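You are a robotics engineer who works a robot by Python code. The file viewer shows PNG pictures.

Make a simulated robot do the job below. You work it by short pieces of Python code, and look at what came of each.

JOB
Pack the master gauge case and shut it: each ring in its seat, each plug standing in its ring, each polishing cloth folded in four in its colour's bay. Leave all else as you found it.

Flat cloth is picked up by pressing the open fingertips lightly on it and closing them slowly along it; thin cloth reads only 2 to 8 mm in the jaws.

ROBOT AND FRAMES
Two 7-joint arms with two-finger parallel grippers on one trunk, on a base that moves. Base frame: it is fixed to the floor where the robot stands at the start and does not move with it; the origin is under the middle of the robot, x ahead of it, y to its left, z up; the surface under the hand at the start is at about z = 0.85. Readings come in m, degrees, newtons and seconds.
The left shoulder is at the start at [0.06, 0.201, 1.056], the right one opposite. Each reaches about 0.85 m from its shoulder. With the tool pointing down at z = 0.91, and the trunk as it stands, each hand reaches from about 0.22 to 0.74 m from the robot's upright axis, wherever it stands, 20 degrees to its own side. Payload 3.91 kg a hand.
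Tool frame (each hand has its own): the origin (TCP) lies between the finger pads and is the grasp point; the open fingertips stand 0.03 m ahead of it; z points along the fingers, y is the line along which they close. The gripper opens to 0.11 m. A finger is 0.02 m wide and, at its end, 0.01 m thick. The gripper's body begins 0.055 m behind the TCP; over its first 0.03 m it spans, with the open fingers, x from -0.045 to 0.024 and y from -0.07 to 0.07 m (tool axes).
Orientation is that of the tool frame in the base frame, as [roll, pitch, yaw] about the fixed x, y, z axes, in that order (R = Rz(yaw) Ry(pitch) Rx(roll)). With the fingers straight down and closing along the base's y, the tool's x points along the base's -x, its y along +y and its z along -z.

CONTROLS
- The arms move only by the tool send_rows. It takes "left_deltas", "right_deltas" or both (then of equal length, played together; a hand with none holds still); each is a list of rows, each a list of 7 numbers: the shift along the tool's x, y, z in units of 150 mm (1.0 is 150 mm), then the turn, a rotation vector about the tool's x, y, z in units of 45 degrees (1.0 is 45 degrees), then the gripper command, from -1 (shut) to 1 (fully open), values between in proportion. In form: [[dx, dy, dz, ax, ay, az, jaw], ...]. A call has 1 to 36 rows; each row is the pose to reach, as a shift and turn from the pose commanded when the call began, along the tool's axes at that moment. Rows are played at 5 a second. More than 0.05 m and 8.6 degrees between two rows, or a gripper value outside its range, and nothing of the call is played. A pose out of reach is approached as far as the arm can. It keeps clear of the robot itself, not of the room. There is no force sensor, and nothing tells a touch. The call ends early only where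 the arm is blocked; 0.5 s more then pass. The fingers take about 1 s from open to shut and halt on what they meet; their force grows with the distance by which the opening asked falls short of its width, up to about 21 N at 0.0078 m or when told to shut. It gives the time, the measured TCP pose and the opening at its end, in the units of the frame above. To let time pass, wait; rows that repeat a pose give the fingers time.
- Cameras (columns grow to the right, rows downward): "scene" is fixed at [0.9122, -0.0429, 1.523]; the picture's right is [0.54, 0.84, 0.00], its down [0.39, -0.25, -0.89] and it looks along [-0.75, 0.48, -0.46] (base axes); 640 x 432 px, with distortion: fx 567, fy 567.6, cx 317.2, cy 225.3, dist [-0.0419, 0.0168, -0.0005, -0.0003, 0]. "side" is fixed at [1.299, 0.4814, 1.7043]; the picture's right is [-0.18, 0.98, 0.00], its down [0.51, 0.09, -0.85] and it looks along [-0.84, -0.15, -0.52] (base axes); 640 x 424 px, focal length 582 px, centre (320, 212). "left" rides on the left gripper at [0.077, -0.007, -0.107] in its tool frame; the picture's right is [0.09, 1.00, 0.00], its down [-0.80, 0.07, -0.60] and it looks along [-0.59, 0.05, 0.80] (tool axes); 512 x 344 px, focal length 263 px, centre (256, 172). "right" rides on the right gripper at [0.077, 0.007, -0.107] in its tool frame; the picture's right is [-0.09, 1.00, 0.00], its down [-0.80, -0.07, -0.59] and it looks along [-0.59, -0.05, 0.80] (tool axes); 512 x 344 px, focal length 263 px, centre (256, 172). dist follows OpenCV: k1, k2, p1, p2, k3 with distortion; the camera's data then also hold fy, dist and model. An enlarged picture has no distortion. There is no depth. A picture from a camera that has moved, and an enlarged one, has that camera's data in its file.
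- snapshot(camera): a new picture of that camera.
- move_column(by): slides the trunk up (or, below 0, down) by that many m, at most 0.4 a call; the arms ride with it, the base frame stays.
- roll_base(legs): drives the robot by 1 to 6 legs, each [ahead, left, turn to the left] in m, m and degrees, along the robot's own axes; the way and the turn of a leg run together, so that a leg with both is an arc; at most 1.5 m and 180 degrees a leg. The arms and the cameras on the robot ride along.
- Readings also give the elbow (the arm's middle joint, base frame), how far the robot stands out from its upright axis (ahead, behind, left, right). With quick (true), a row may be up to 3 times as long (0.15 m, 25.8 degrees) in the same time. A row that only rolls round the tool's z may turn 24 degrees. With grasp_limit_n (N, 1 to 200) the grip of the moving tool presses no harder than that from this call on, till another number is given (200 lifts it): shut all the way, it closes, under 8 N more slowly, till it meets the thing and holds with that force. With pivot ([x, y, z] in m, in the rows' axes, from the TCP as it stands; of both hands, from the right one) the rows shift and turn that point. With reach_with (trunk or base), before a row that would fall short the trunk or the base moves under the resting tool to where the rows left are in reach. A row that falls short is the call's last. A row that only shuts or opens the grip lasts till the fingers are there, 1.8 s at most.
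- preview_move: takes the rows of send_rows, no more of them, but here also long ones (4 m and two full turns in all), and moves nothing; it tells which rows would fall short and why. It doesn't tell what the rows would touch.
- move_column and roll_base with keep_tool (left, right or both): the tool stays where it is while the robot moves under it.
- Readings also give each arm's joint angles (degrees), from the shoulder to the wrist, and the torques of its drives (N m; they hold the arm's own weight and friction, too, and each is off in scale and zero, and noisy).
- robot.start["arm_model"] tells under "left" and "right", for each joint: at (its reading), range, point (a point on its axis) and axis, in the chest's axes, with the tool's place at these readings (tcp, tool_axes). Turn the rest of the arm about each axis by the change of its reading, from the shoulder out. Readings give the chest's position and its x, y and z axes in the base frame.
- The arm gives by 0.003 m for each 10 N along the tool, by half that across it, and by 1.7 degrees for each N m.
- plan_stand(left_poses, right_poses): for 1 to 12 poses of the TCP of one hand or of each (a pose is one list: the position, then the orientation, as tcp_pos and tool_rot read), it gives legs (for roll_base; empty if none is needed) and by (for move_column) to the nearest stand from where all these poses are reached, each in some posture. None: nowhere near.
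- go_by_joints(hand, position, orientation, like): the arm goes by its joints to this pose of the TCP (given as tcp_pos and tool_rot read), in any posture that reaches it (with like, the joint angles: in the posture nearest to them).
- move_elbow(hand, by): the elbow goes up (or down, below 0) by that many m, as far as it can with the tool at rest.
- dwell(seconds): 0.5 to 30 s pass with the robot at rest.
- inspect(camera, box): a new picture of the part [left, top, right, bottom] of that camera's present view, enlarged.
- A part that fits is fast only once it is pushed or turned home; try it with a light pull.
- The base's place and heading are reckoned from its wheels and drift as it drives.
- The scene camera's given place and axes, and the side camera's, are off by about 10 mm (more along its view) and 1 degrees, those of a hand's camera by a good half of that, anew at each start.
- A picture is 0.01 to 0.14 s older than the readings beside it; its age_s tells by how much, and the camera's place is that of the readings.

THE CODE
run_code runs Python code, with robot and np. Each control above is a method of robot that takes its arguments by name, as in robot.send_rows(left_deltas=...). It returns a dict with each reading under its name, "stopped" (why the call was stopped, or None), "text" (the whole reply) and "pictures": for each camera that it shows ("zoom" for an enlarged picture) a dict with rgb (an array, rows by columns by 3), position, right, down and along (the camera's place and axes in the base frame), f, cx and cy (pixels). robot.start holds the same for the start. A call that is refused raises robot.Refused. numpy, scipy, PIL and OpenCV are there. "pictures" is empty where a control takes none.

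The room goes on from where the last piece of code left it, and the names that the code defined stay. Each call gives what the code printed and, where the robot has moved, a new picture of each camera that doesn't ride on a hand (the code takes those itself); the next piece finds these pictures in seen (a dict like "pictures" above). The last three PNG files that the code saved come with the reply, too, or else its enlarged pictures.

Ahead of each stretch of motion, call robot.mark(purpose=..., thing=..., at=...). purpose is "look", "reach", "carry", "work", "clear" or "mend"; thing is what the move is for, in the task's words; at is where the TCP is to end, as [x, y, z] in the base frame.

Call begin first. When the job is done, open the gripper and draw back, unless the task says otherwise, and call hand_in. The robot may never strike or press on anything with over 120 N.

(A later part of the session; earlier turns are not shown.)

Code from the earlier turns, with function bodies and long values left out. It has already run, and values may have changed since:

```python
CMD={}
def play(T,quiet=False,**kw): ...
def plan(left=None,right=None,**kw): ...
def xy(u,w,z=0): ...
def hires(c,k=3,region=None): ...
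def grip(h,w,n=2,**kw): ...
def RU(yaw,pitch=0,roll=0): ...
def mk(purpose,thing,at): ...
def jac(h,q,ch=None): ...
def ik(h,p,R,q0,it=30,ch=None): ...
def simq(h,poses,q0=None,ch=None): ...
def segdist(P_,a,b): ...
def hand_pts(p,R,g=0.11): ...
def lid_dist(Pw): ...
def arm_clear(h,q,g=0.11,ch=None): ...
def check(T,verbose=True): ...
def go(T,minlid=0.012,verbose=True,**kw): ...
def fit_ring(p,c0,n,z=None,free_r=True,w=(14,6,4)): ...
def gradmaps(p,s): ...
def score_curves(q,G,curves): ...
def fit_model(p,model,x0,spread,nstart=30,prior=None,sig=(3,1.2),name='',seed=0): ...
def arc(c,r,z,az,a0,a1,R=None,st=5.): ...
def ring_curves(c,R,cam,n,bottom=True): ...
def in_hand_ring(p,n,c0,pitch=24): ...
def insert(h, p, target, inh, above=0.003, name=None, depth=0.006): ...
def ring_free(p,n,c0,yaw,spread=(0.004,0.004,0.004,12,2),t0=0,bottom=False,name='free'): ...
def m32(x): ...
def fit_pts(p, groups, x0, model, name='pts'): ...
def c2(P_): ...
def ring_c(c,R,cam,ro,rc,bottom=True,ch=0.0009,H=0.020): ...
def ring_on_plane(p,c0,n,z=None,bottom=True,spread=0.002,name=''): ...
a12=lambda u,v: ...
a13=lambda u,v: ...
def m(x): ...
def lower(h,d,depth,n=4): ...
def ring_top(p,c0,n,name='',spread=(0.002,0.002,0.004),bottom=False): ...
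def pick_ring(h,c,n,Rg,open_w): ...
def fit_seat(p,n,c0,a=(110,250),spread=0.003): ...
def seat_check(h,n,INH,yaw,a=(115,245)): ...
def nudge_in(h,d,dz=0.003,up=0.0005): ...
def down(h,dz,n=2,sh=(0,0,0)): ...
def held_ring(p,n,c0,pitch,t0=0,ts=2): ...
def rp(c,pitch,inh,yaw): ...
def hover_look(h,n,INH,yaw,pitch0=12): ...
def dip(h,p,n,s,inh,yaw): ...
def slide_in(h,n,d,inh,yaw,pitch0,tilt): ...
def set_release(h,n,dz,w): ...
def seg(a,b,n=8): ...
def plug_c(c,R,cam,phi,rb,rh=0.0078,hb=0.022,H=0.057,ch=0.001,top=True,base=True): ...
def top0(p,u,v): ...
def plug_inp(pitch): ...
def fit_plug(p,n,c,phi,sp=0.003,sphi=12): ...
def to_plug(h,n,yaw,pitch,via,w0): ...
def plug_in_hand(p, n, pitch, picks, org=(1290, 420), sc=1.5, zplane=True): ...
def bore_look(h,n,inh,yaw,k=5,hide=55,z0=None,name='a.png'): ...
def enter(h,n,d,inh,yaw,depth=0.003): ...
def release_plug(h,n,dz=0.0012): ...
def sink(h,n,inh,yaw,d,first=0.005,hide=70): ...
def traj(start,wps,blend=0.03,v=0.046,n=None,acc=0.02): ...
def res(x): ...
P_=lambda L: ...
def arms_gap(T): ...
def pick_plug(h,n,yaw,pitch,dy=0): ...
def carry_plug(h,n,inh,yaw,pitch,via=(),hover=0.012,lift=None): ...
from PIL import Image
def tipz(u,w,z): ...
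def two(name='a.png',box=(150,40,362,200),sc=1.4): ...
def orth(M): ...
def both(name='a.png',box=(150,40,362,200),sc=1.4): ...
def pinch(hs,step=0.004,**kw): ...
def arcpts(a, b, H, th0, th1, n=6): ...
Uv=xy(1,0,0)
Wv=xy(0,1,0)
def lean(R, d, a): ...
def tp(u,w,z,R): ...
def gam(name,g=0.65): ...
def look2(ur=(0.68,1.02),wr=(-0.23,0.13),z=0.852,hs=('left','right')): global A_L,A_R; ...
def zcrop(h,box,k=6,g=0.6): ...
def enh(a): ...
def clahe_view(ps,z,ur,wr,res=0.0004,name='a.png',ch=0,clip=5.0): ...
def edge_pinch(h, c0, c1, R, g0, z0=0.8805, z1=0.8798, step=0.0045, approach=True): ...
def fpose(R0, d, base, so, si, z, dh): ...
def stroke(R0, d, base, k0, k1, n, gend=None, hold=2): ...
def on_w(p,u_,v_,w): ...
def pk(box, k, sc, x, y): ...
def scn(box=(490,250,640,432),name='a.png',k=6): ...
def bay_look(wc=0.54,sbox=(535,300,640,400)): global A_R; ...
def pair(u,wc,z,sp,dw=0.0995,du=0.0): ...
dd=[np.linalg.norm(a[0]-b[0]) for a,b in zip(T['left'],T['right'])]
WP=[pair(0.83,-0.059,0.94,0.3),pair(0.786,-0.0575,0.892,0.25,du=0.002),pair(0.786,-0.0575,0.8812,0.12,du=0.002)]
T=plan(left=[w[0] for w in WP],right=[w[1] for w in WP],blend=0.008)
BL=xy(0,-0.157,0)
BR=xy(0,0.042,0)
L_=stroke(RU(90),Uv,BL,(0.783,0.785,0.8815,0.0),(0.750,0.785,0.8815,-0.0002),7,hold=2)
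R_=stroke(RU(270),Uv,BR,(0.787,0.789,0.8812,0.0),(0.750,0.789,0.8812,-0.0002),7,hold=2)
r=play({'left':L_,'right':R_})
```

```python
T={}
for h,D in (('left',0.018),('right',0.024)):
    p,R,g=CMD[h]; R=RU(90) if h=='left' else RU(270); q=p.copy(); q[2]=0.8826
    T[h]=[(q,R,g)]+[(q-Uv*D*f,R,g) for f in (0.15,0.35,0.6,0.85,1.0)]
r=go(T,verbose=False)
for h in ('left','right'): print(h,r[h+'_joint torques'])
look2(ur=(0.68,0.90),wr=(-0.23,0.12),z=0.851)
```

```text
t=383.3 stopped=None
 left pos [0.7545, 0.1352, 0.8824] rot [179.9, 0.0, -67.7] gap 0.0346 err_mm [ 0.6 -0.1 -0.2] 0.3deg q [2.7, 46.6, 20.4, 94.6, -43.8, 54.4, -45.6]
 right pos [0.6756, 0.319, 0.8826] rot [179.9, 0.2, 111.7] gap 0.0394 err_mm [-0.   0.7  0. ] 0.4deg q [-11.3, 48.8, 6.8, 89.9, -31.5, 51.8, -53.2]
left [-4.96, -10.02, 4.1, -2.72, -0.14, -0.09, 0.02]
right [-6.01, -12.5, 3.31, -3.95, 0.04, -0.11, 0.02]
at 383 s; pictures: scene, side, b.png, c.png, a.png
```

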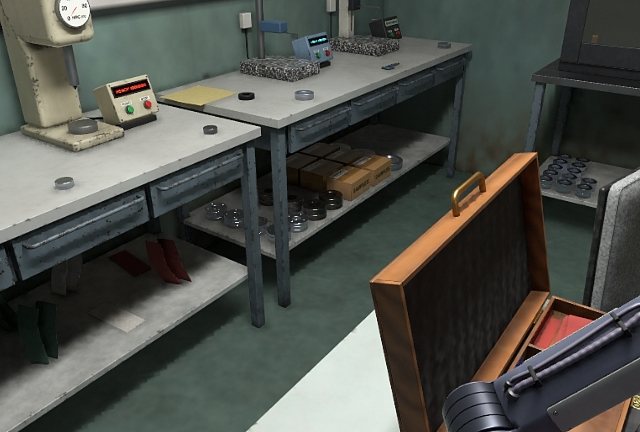

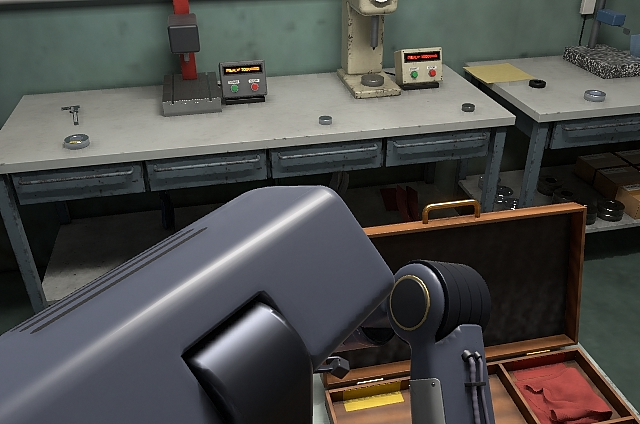

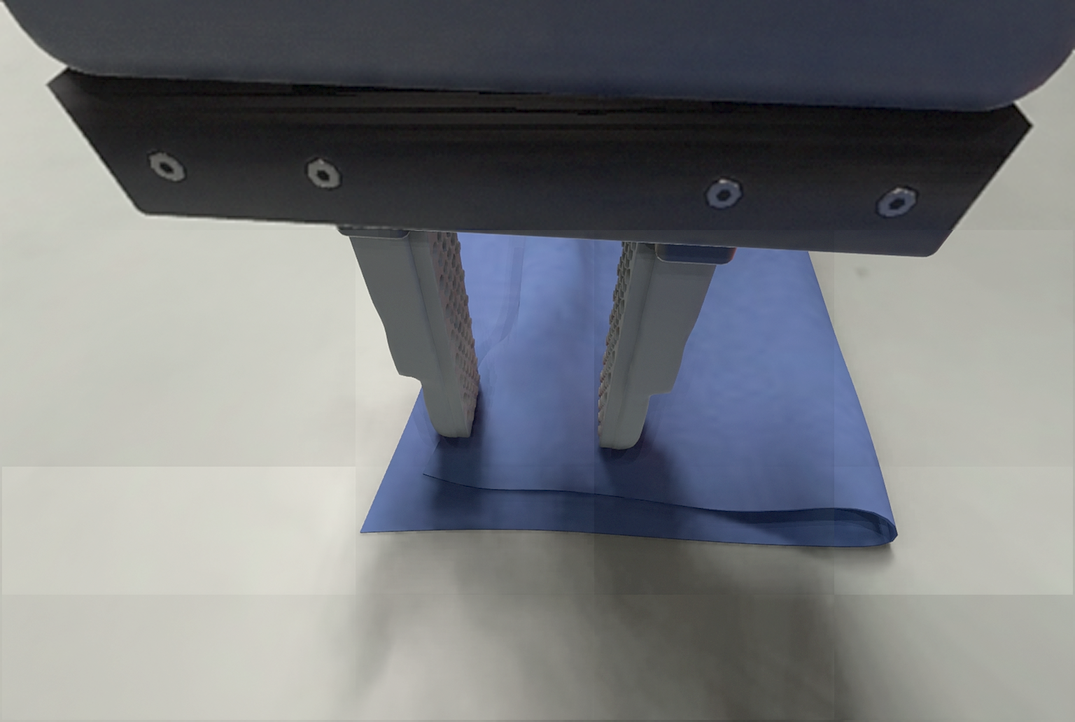

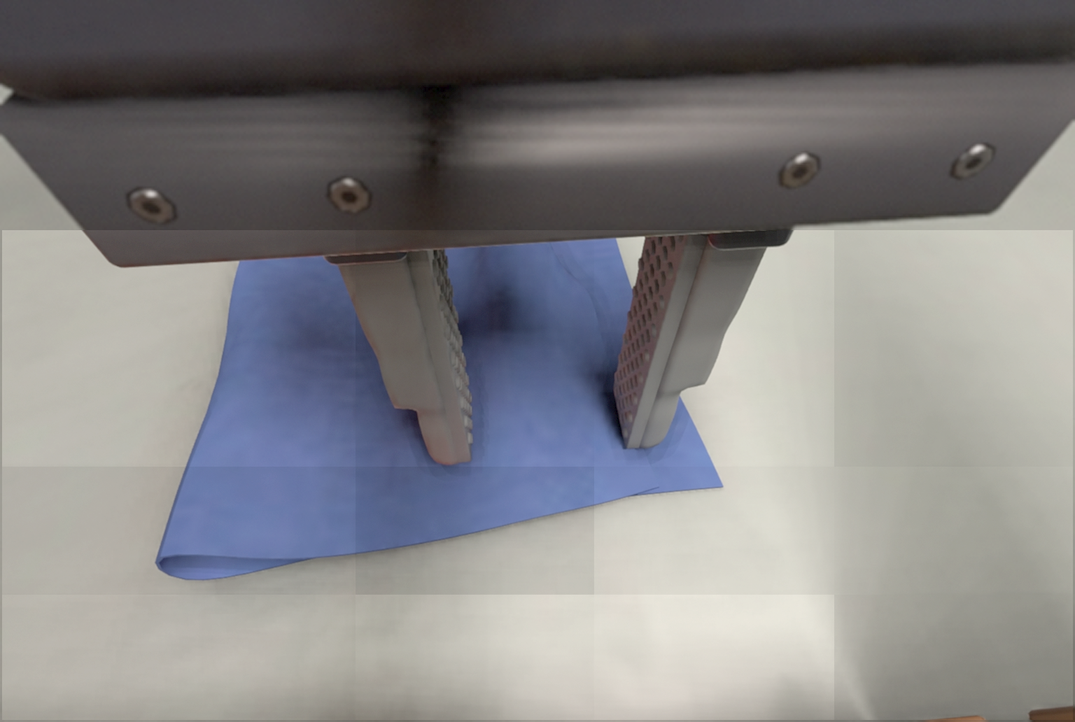

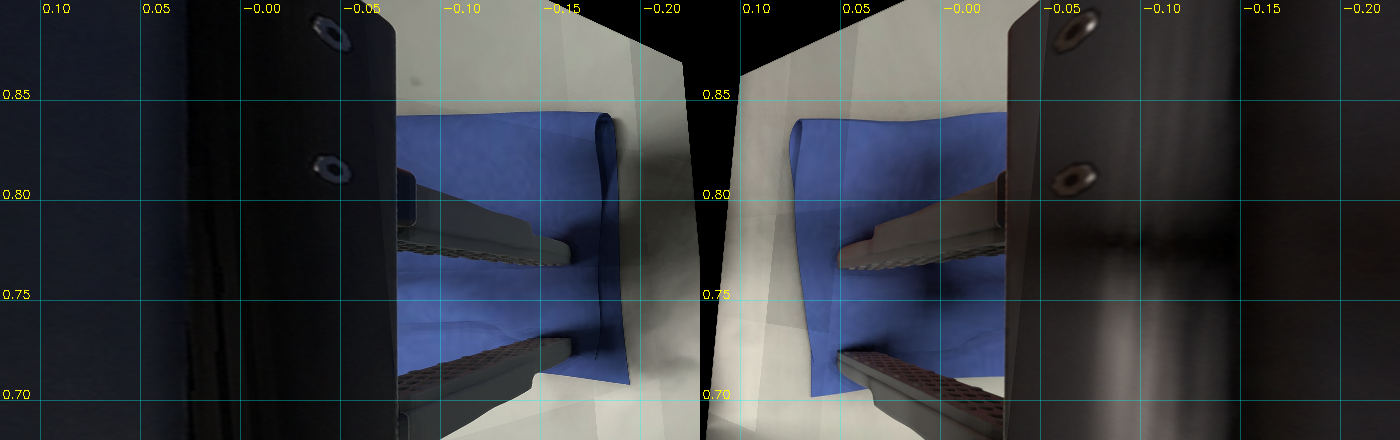

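```python
pl,Rl,gl=CMD['left']; pr,Rr_,gr=CMD['right']
mk('reach','blue polishing cloth',xy(0.779,-0.155,0.88))
T=plan(left=[(pl+[0,0,0.03],Rl,gl,0.6),(xy(0.775,-0.29,0.955),RU(90,14),0.09),(xy(0.78,-0.39,0.975),RU(90,33),0.09)],
       right=[(pr+[0,0,0.03],Rr_,gr,0.6),(xy(0.775,-0.03,0.955),RU(230),0.058),(xy(0.779,-0.155,0.935),RU(180),0.058)],blend=0.02)
print(arms_gap(T))
r=go(T)
A_R=hires('right',4,(0,0,400,235)); Image.fromarray(A_R['rgb'][0:940,0:1600][::-1,::-1]).save('b.png'); gam('b.png',0.7)
clahe_view([A_R],0.8512,(0.69,0.87),(-0.22,-0.06),res=0.0002)
pz2,a_=zcrop('left',(190,120,320,200)); Image.fromarray(a_).resize((1170,720),Image.LANCZOS).save('c.png'); gam('c.png',0.7)
```

```text
0.07529122041099792
left end q [  53.   33.   38.   84.   -7.   73. -106.] margins [ 76.  72. 109.  54. 121.  42.  66.] lid 0.230 elbow [ 1.07 -0.48  1.27] maxstep 7
right end q [-44.  59.  -9.  73.  -9.  62.  43.] margins [ 85.  59. 138.  63. 133.  53. 119.] lid 0.049 elbow [0.98 0.03 1.29] maxstep 8
15 rows: every row is in reach
t=387.5 stopped=None
 left pos [0.8692, -0.0704, 0.975] rot [-179.9, 33.1, -68.0] gap 0.0901 err_mm [-0.1 -1.  -0. ] 0.1deg q [53.9, 33.0, 38.2, 84.4, -7.6, 72.5, -106.1]
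 right pos [0.7797, 0.147, 0.9339] rot [-179.8, 0.0, 22.0] gap 0.0585 err_mm [-0.6 -1.1 -1.1] 0.2deg q [-44.1, 58.6, -9.0, 73.3, -9.1, 61.5, 42.5]
at 388 s; pictures: scene, side, b.png, a.png, c.png
```

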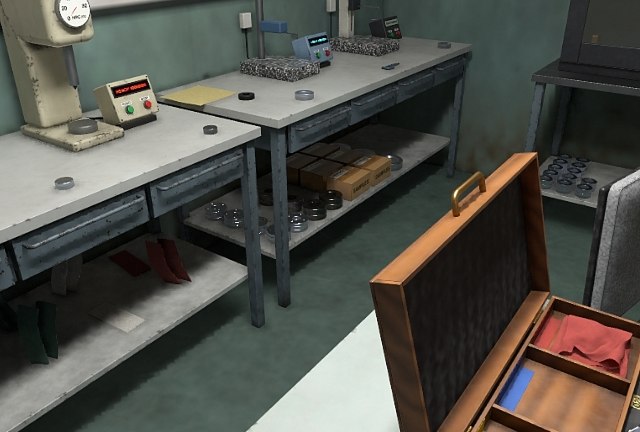

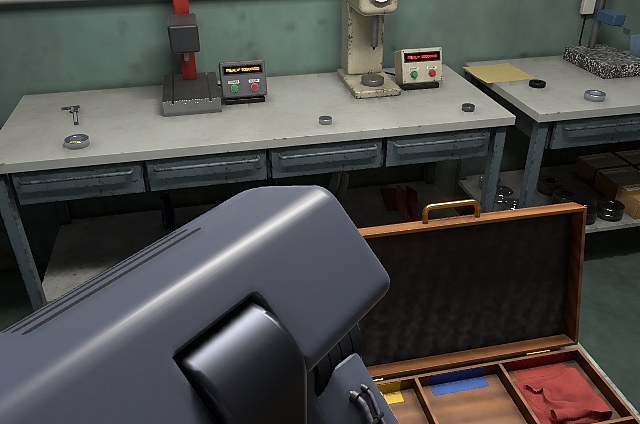

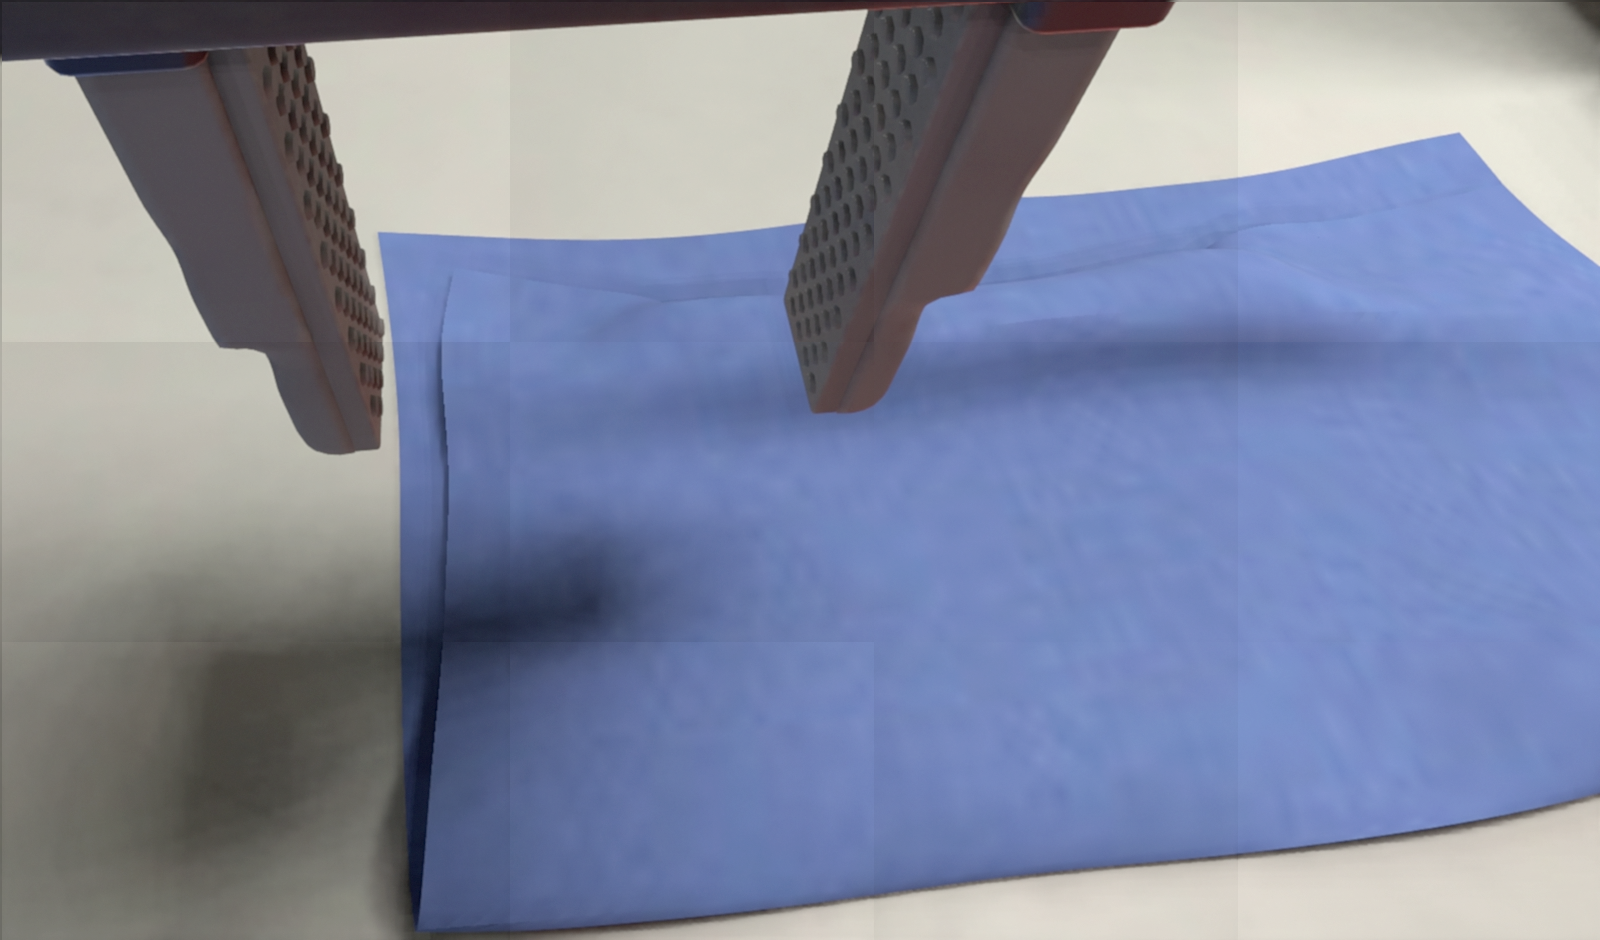

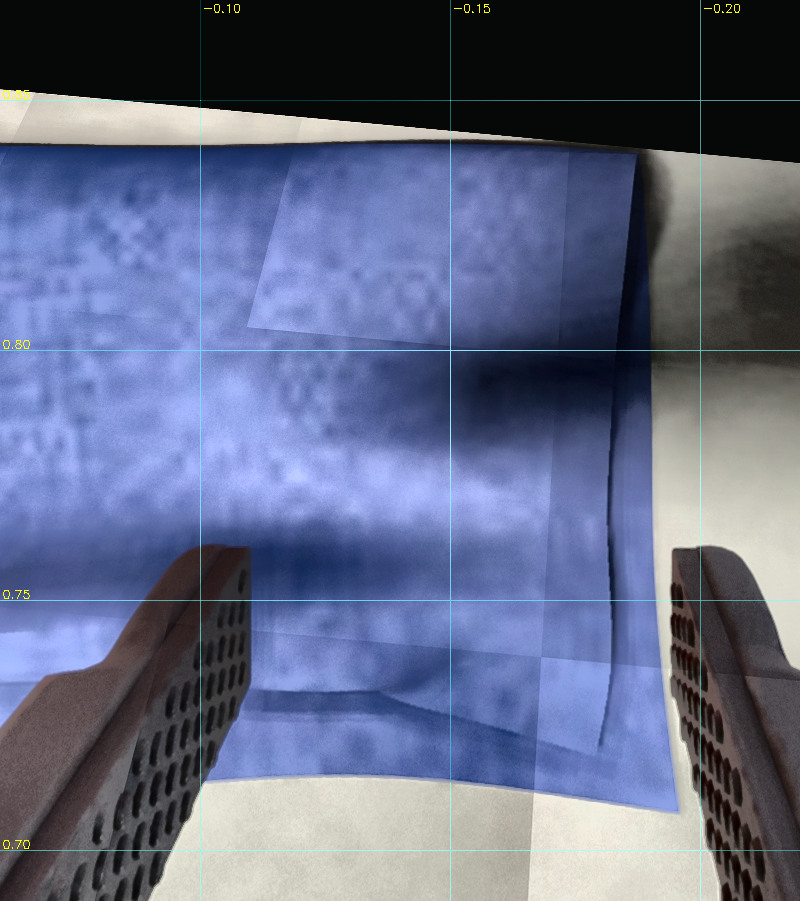

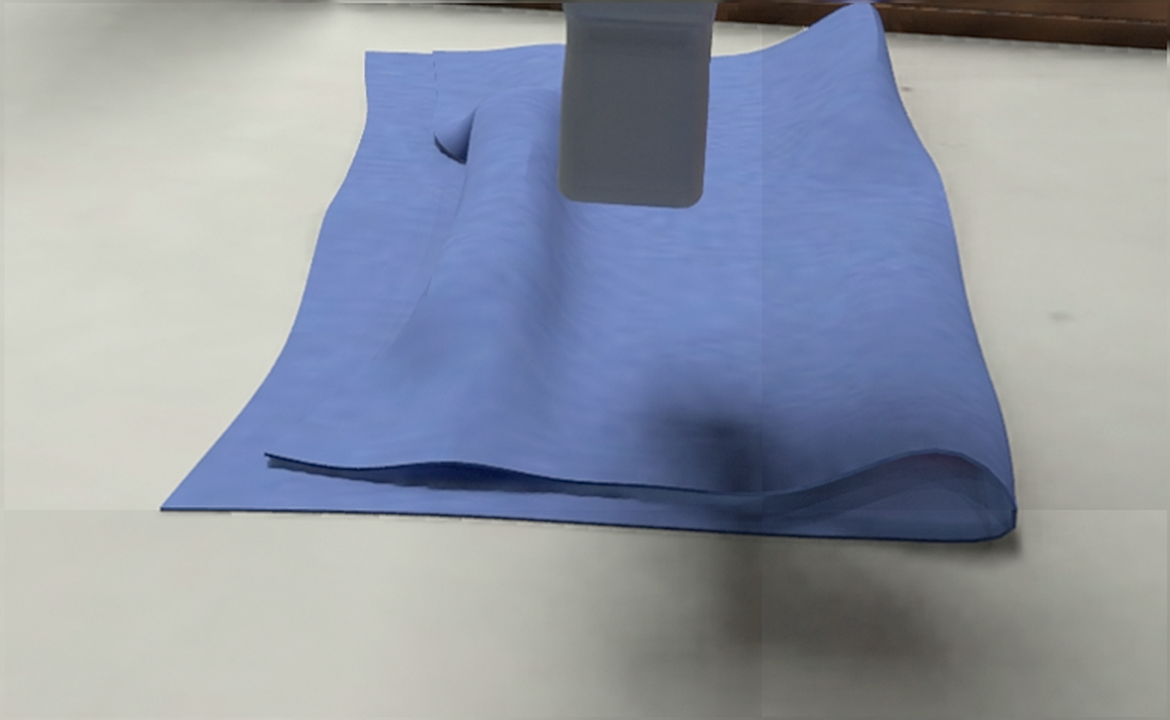

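```python
def slow_stroke(R0,d,base,k0,k1,n,lead=2):
    k0=np.array(k0,float); k1=np.array(k1,float); rows=[]; N=2*n
    for i in range(1,N+lead+2):
        p,R,_=fpose(R0,d,base,*(k0+(k1-k0)*min(1,max(0,(i-lead)/N)))); j=(i+1)//2; kk=k0+(k1-k0)*min(1,j/n)
        rows.append((p,R,max(kk[1]-kk[0],0) if j<n else 0.0))
    return rows
B0=xy(0.780,0,0); R0=RU(180)
k0=(-0.1835,-0.1255,0.8782,0.0008); k1=(-0.1445,-0.1415,0.8784,0.0005)
a=fpose(R0,Wv,B0,*k0)
r=go(plan(right=[(a[0]+[0,0,0.016],a[1],0.058,0.6),(a[0],a[1],0.058,0.12)],blend=0.005),verbose=False); print(r['right_joint torques'])
pz,a_=zcrop('right',(150,30,360,170)); Image.fromarray(a_).save('c.png'); gam('c.png',0.75)
r=play({'right':slow_stroke(R0,Wv,B0,k0,k1,12)}); print(r['right_joint torques'])
pz,a_=zcrop('right',(150,30,360,170)); Image.fromarray(a_).save('b.png'); gam('b.png',0.75)
pz2,a_=zcrop('left',(190,120,320,200)); Image.fromarray(a_).resize((1170,720),Image.LANCZOS).save('a.png'); gam('a.png',0.7)
```

```text
t=389.0 stopped=None
 right pos [0.781, 0.148, 0.8809] rot [-179.7, 0.3, 22.0] gap 0.0585 err_mm [-0.2 -0.6  2.7] 0.5deg q [-43.1, 63.4, -9.4, 75.4, -9.6, 54.4, 43.1]
[-3.52, -12.39, 0.77, -2.87, -0.09, -0.11, -0.06]
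t=397.6 stopped=None
 right pos [0.7767, 0.1572, 0.8805] rot [-177.9, -0.1, 22.2] gap 0.0123 err_mm [-0.6 -1.1  2.1] 0.5deg q [-43.1, 63.2, -10.1, 75.7, -10.2, 55.5, 42.7]
[-3.71, -11.41, 0.02, -2.96, -0.32, 0.05, 0.02]
at 398 s; pictures: scene, side, c.png, b.png, a.png
```

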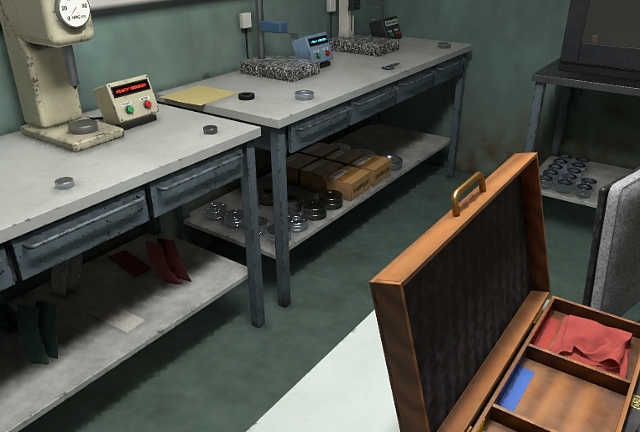

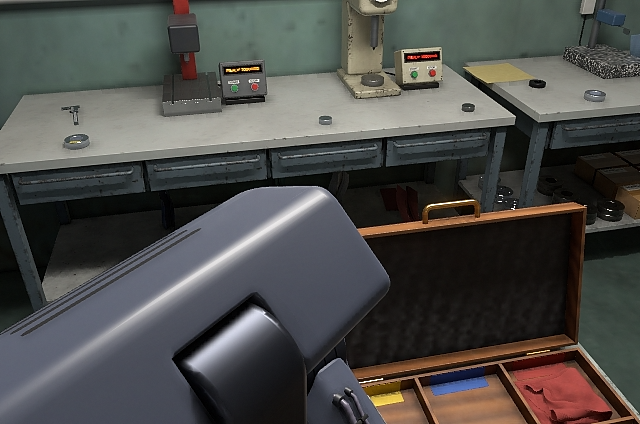

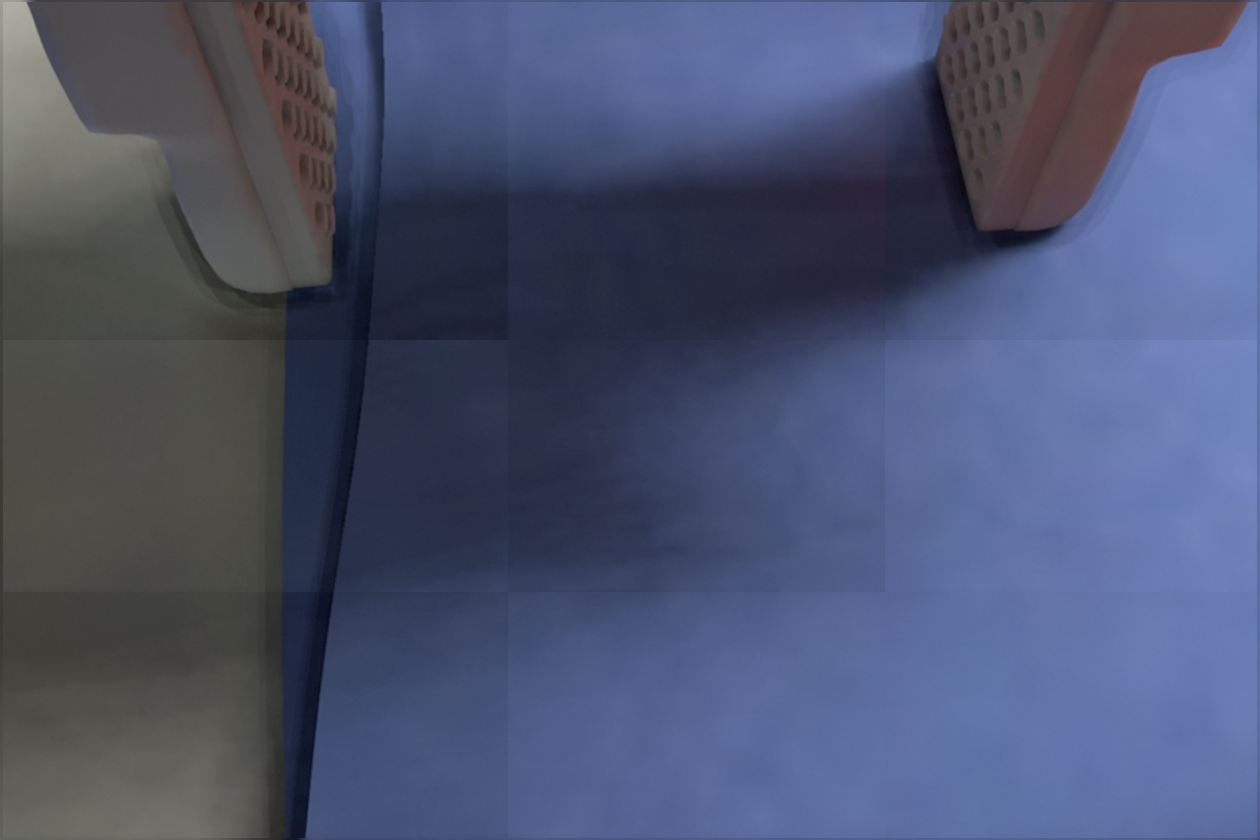

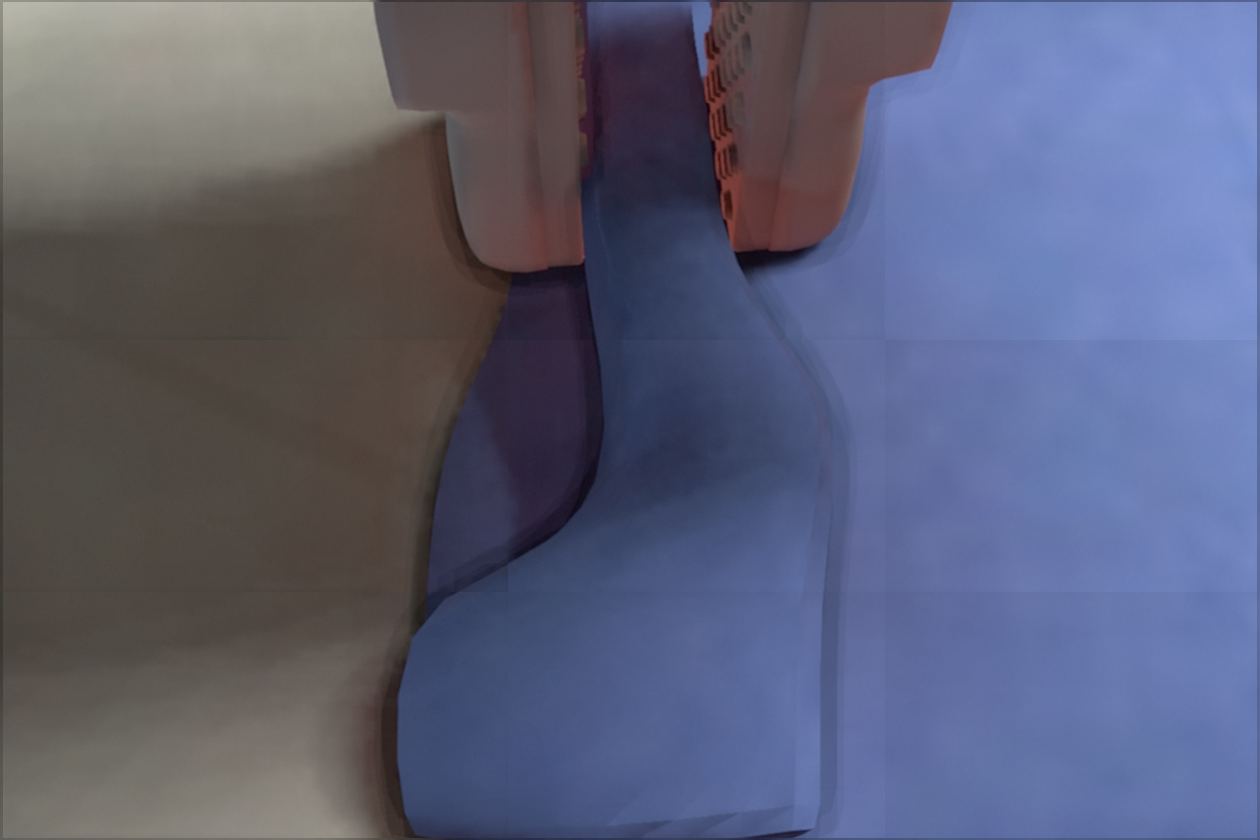

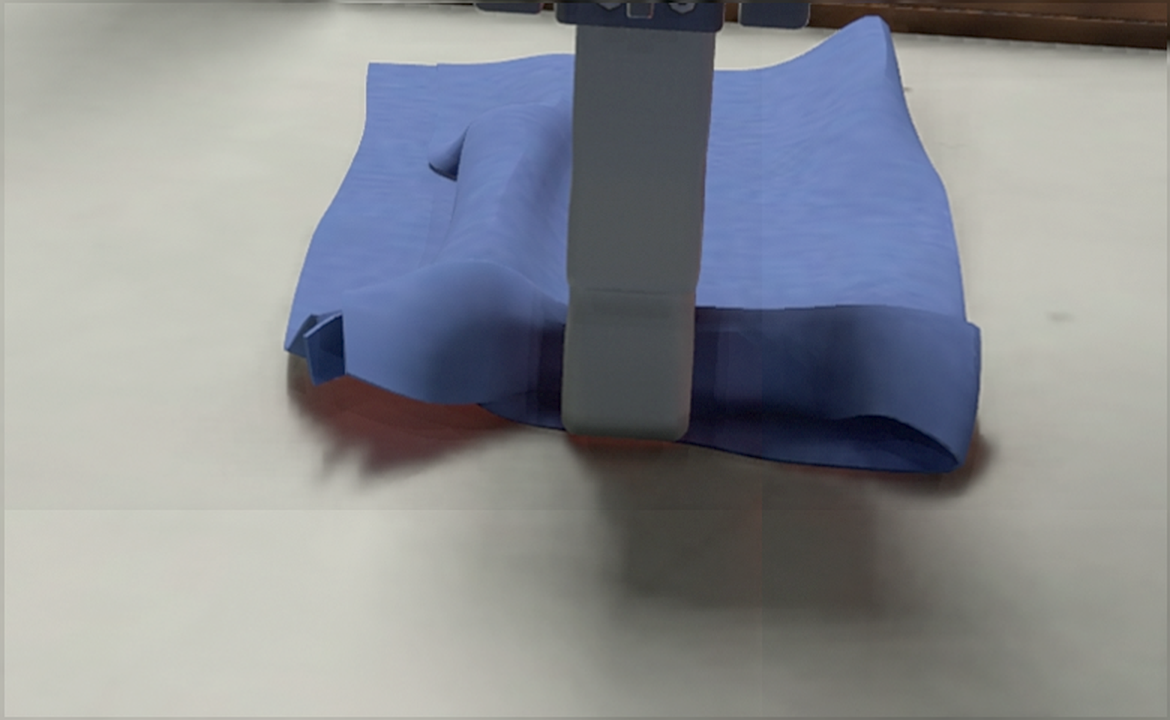

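```python
p0,Rc_,_=CMD['right']
r=play({'right':[(p0+[0,0,z],Rc_,0.0) for z in (0.0015,0.0025,0.003,0.0035,0.004)]})
mk('carry','blue polishing cloth',xy(0.78,0.37,0.9))
r=go(plan(right=[(p0+[0,0,0.04]+Wv*0.012,RU(180),0.0,0.3)]),verbose=False)
pz,a_=zcrop('right',(150,30,360,170)); Image.fromarray(a_).save('b.png'); gam('b.png',0.75)
pz2,a_=zcrop('left',(190,120,320,215)); Image.fromarray(a_).resize((1170,855),Image.LANCZOS).save('a.png'); gam('a.png',0.6)
```

```text
t=398.7 stopped=None
 right pos [0.7773, 0.1585, 0.8816] rot [-177.5, -0.2, 22.2] gap 0.0123 err_mm [ 0.   0.2 -0.8] 0.3deg q [-43.3, 63.1, -10.2, 75.8, -10.3, 55.9, 42.9]
t=399.9 stopped=None
 right pos [0.7726, 0.1681, 0.9186] rot [-179.6, -0.1, 22.3] gap 0.0122 err_mm [-0.2 -1.4  0.2] 0.5deg q [-42.5, 57.4, -9.6, 78.0, -9.8, 57.6, 41.0]
at 400 s; pictures: scene, side, b.png, a.png
```

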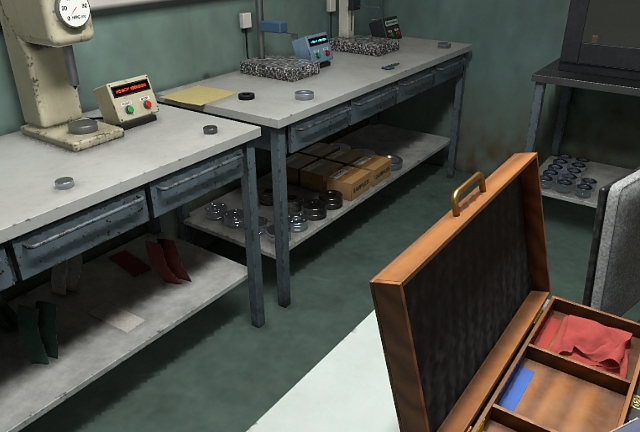

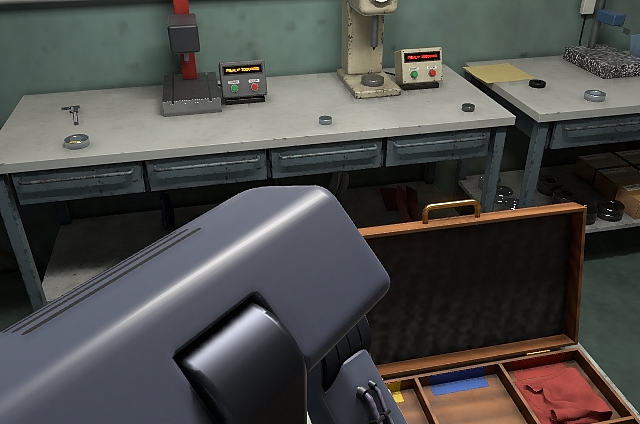

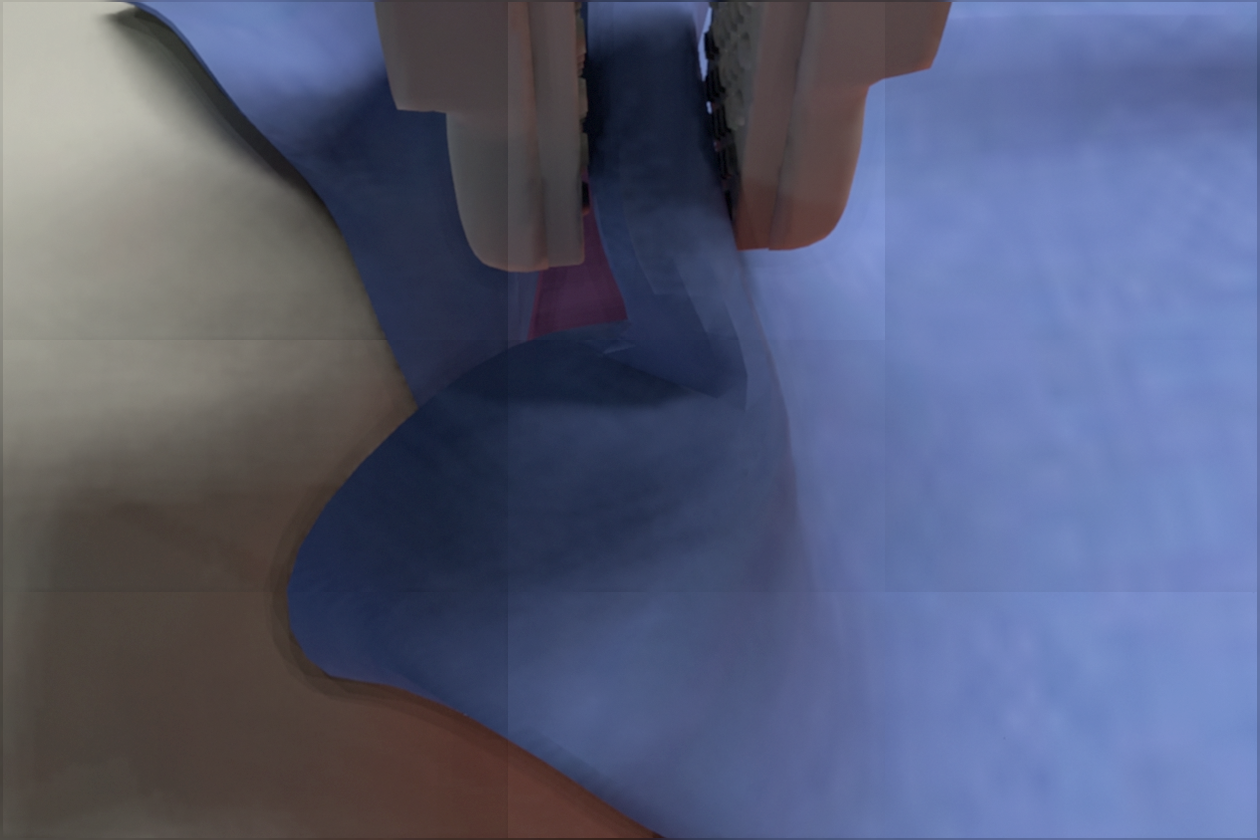

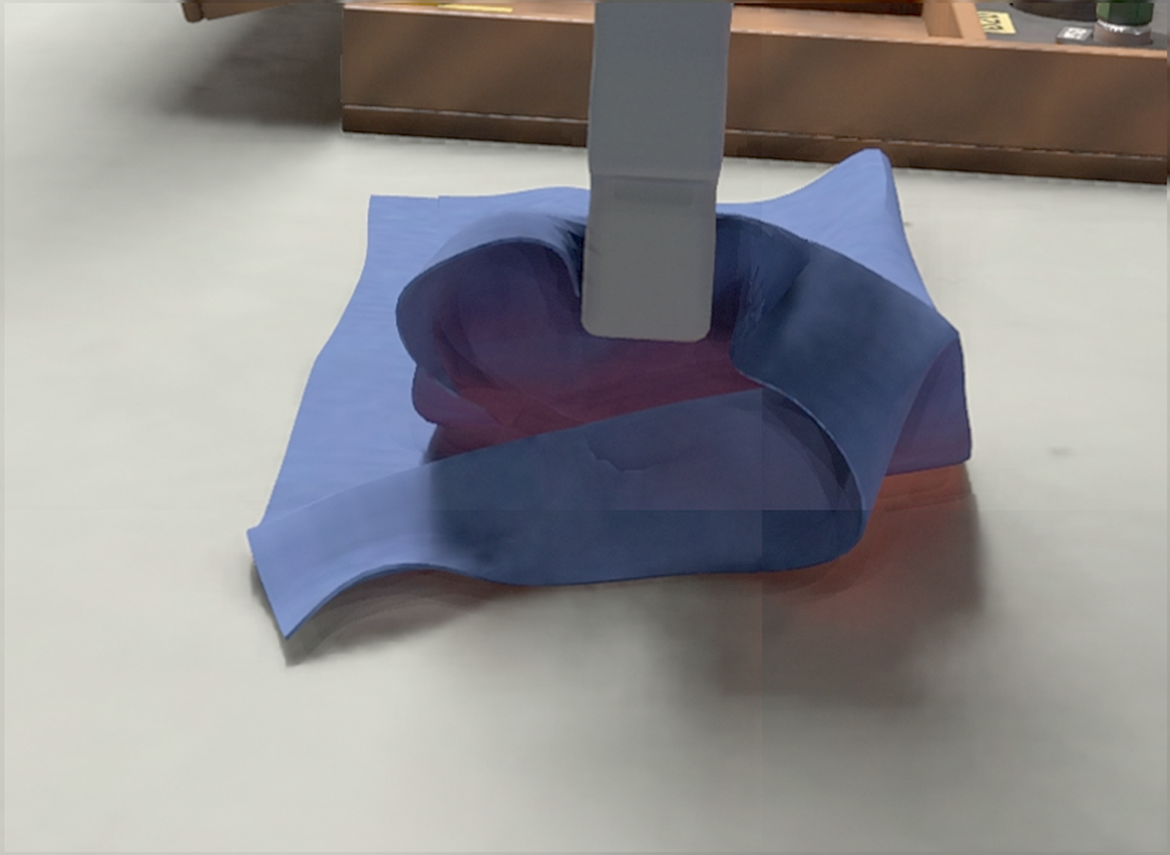

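```python
mk('mend','blue polishing cloth',xy(0.78,-0.145,0.90))
P1=xy(0.780,-0.150,0.903)
r=go(plan(right=[(P1,RU(180),0.0,0.3)]),verbose=False)
r=grip('right',0.062,2)
def pinch_look(lbox=(190,120,320,215)):
    global A_R,pz2
    A_R=hires('right',4,(80,0,420,200)); Image.fromarray(A_R['rgb'][0:800,320:1680][::-1,::-1]).save('b.png'); gam('b.png',0.65)
    pz2,a_=zcrop('left',lbox); Image.fromarray(a_).resize((int(a_.shape[1]*1.5),int(a_.shape[0]*1.5)),Image.LANCZOS).save('a.png'); gam('a.png',0.6)
    clahe_view([A_R],0.8515,(0.69,0.87),(-0.22,-0.06),res=0.00025,name='c.png',clip=3)
pinch_look()
```

```text
t=401.0 stopped=None
 right pos [0.7795, 0.1533, 0.9036] rot [179.9, -0.1, 22.2] gap 0.0122 err_mm [0.1 0.2 0.6] 0.2deg q [-43.0, 60.5, -9.1, 76.1, -9.3, 56.4, 42.1]
t=402.2 stopped=None
 right pos [0.7782, 0.1544, 0.903] rot [-180.0, -0.2, 22.2] gap 0.0621 err_mm [-1.2  1.3  0. ] 0.3deg q [-43.0, 60.4, -9.1, 76.0, -9.3, 56.7, 42.0]
at 402 s; pictures: scene, side, b.png, a.png, c.png
```

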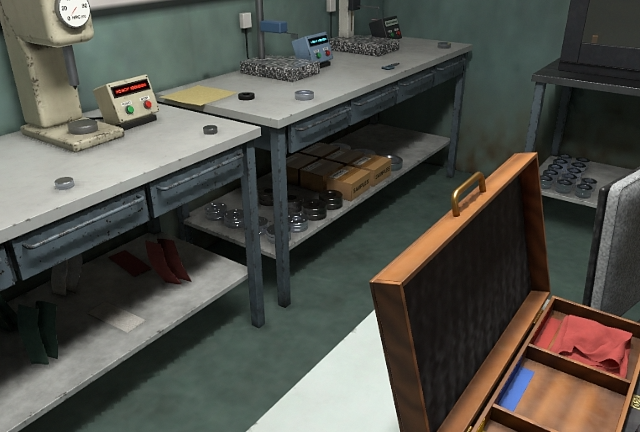

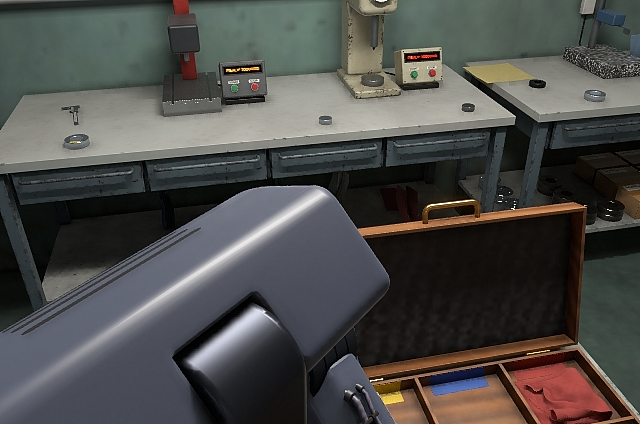

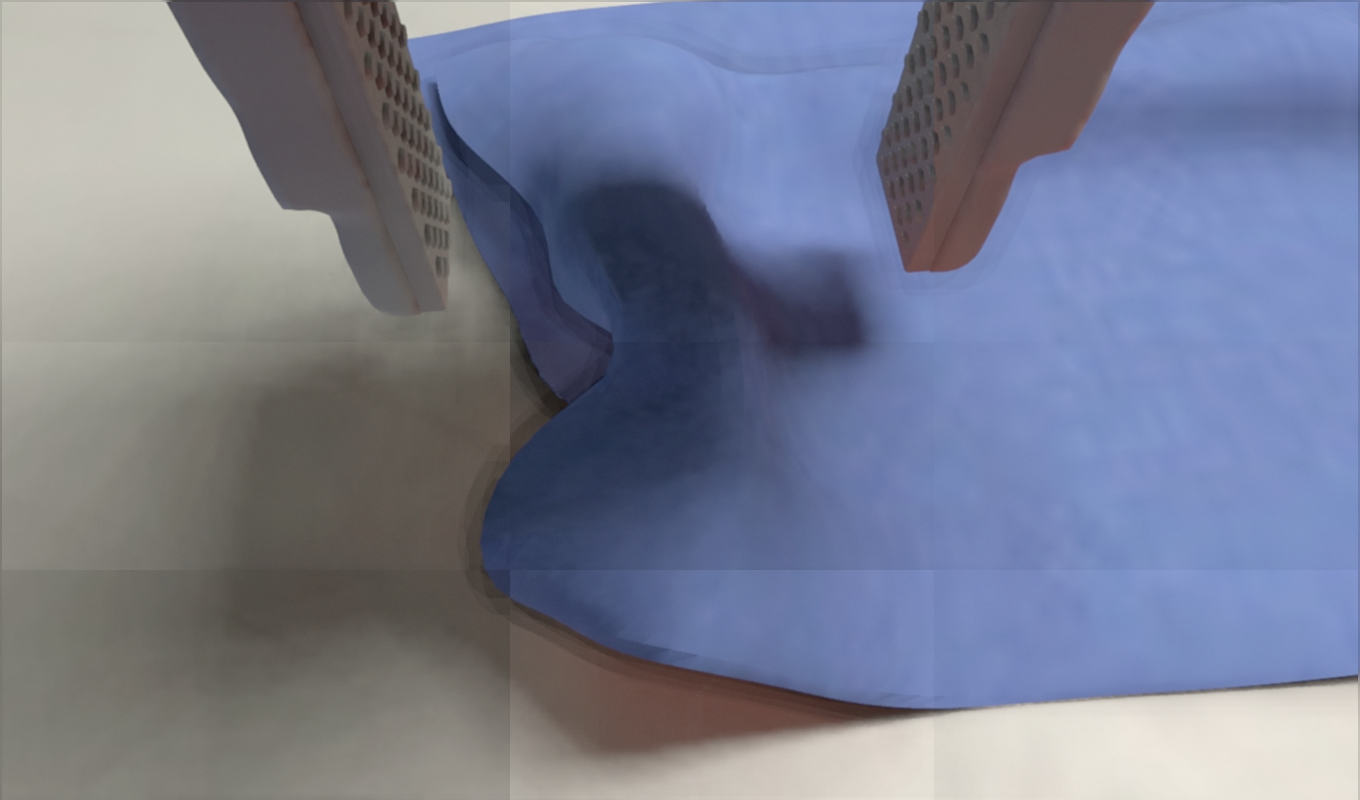

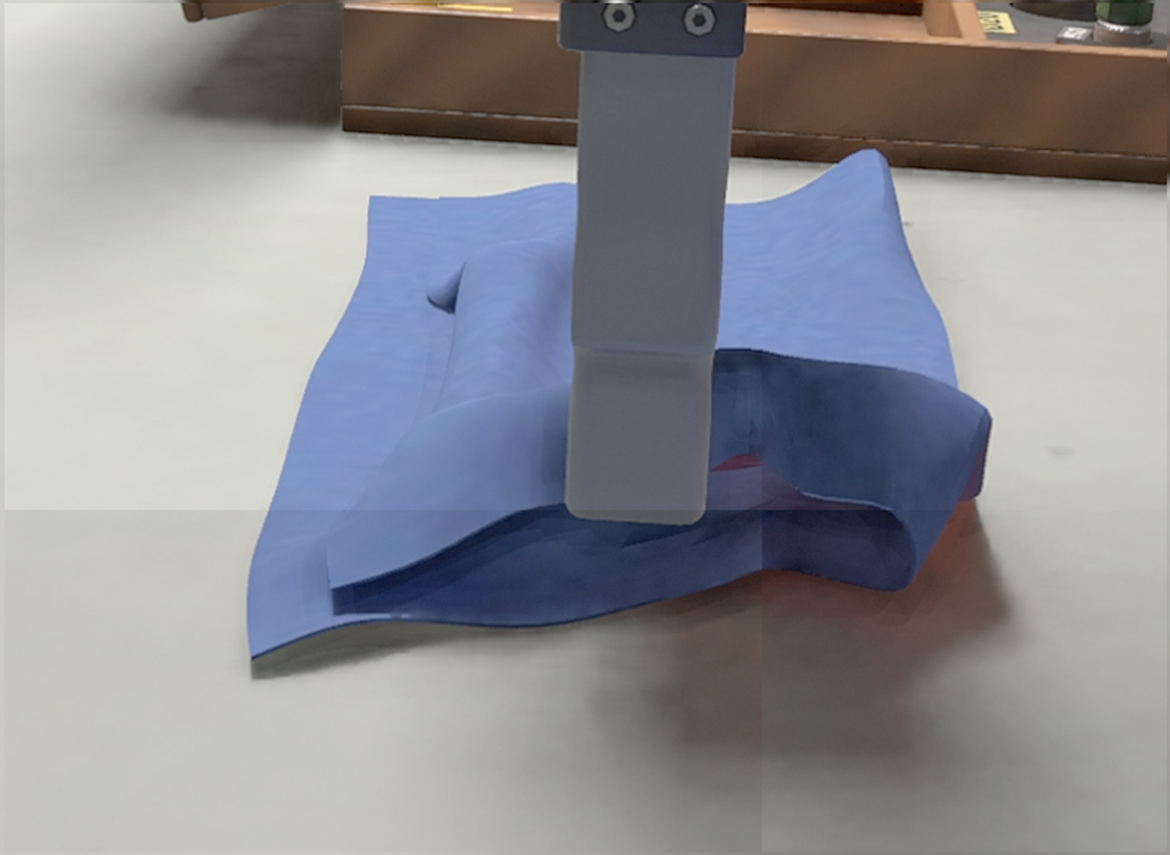

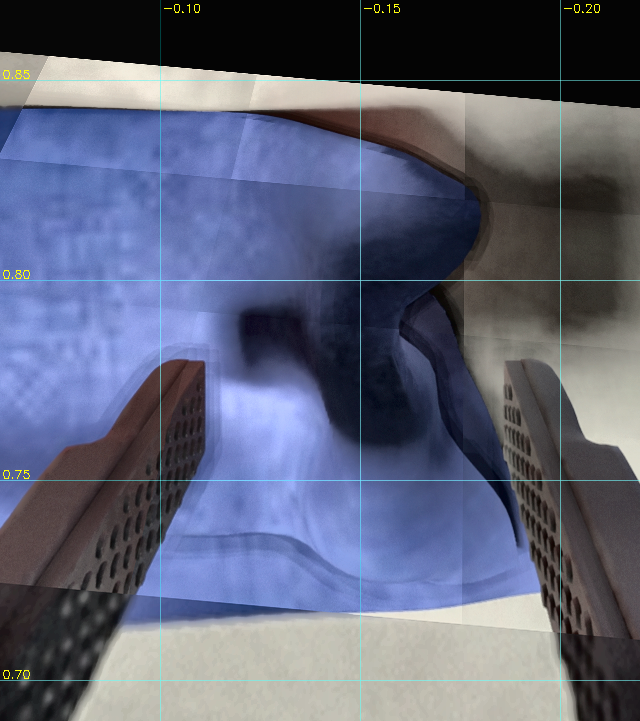

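```python
B0=xy(0.778,0,0); R0=RU(180)
rows=[fpose(R0,Wv,B0,-0.176,-0.118,0.909,0.0),fpose(R0,Wv,B0,-0.165,-0.118,0.913,0.0),fpose(R0,Wv,B0,-0.160,-0.118,0.913,0.0),fpose(R0,Wv,B0,-0.160,-0.118,0.911,0.0)]
rows+=[fpose(R0,Wv,B0,-0.160,-0.118,z,0.0004) for z in (0.905,0.898,0.891,0.885,0.8815,0.8795)]
r=play({'right':rows}); print(r['right_joint torques'])
pinch_look()
```

```text
t=404.6 stopped=None
 right pos [0.7738, 0.1615, 0.8812] rot [-179.6, 0.1, 22.2] gap 0.0421 err_mm [ 0.3 -0.8  1.7] 0.2deg q [-41.9, 61.9, -9.6, 77.5, -9.8, 53.5, 41.6]
[-4.55, -11.31, 1.13, -3.13, 0.04, -0.27, 0.02]
at 405 s; pictures: scene, side, b.png, a.png, c.png
```

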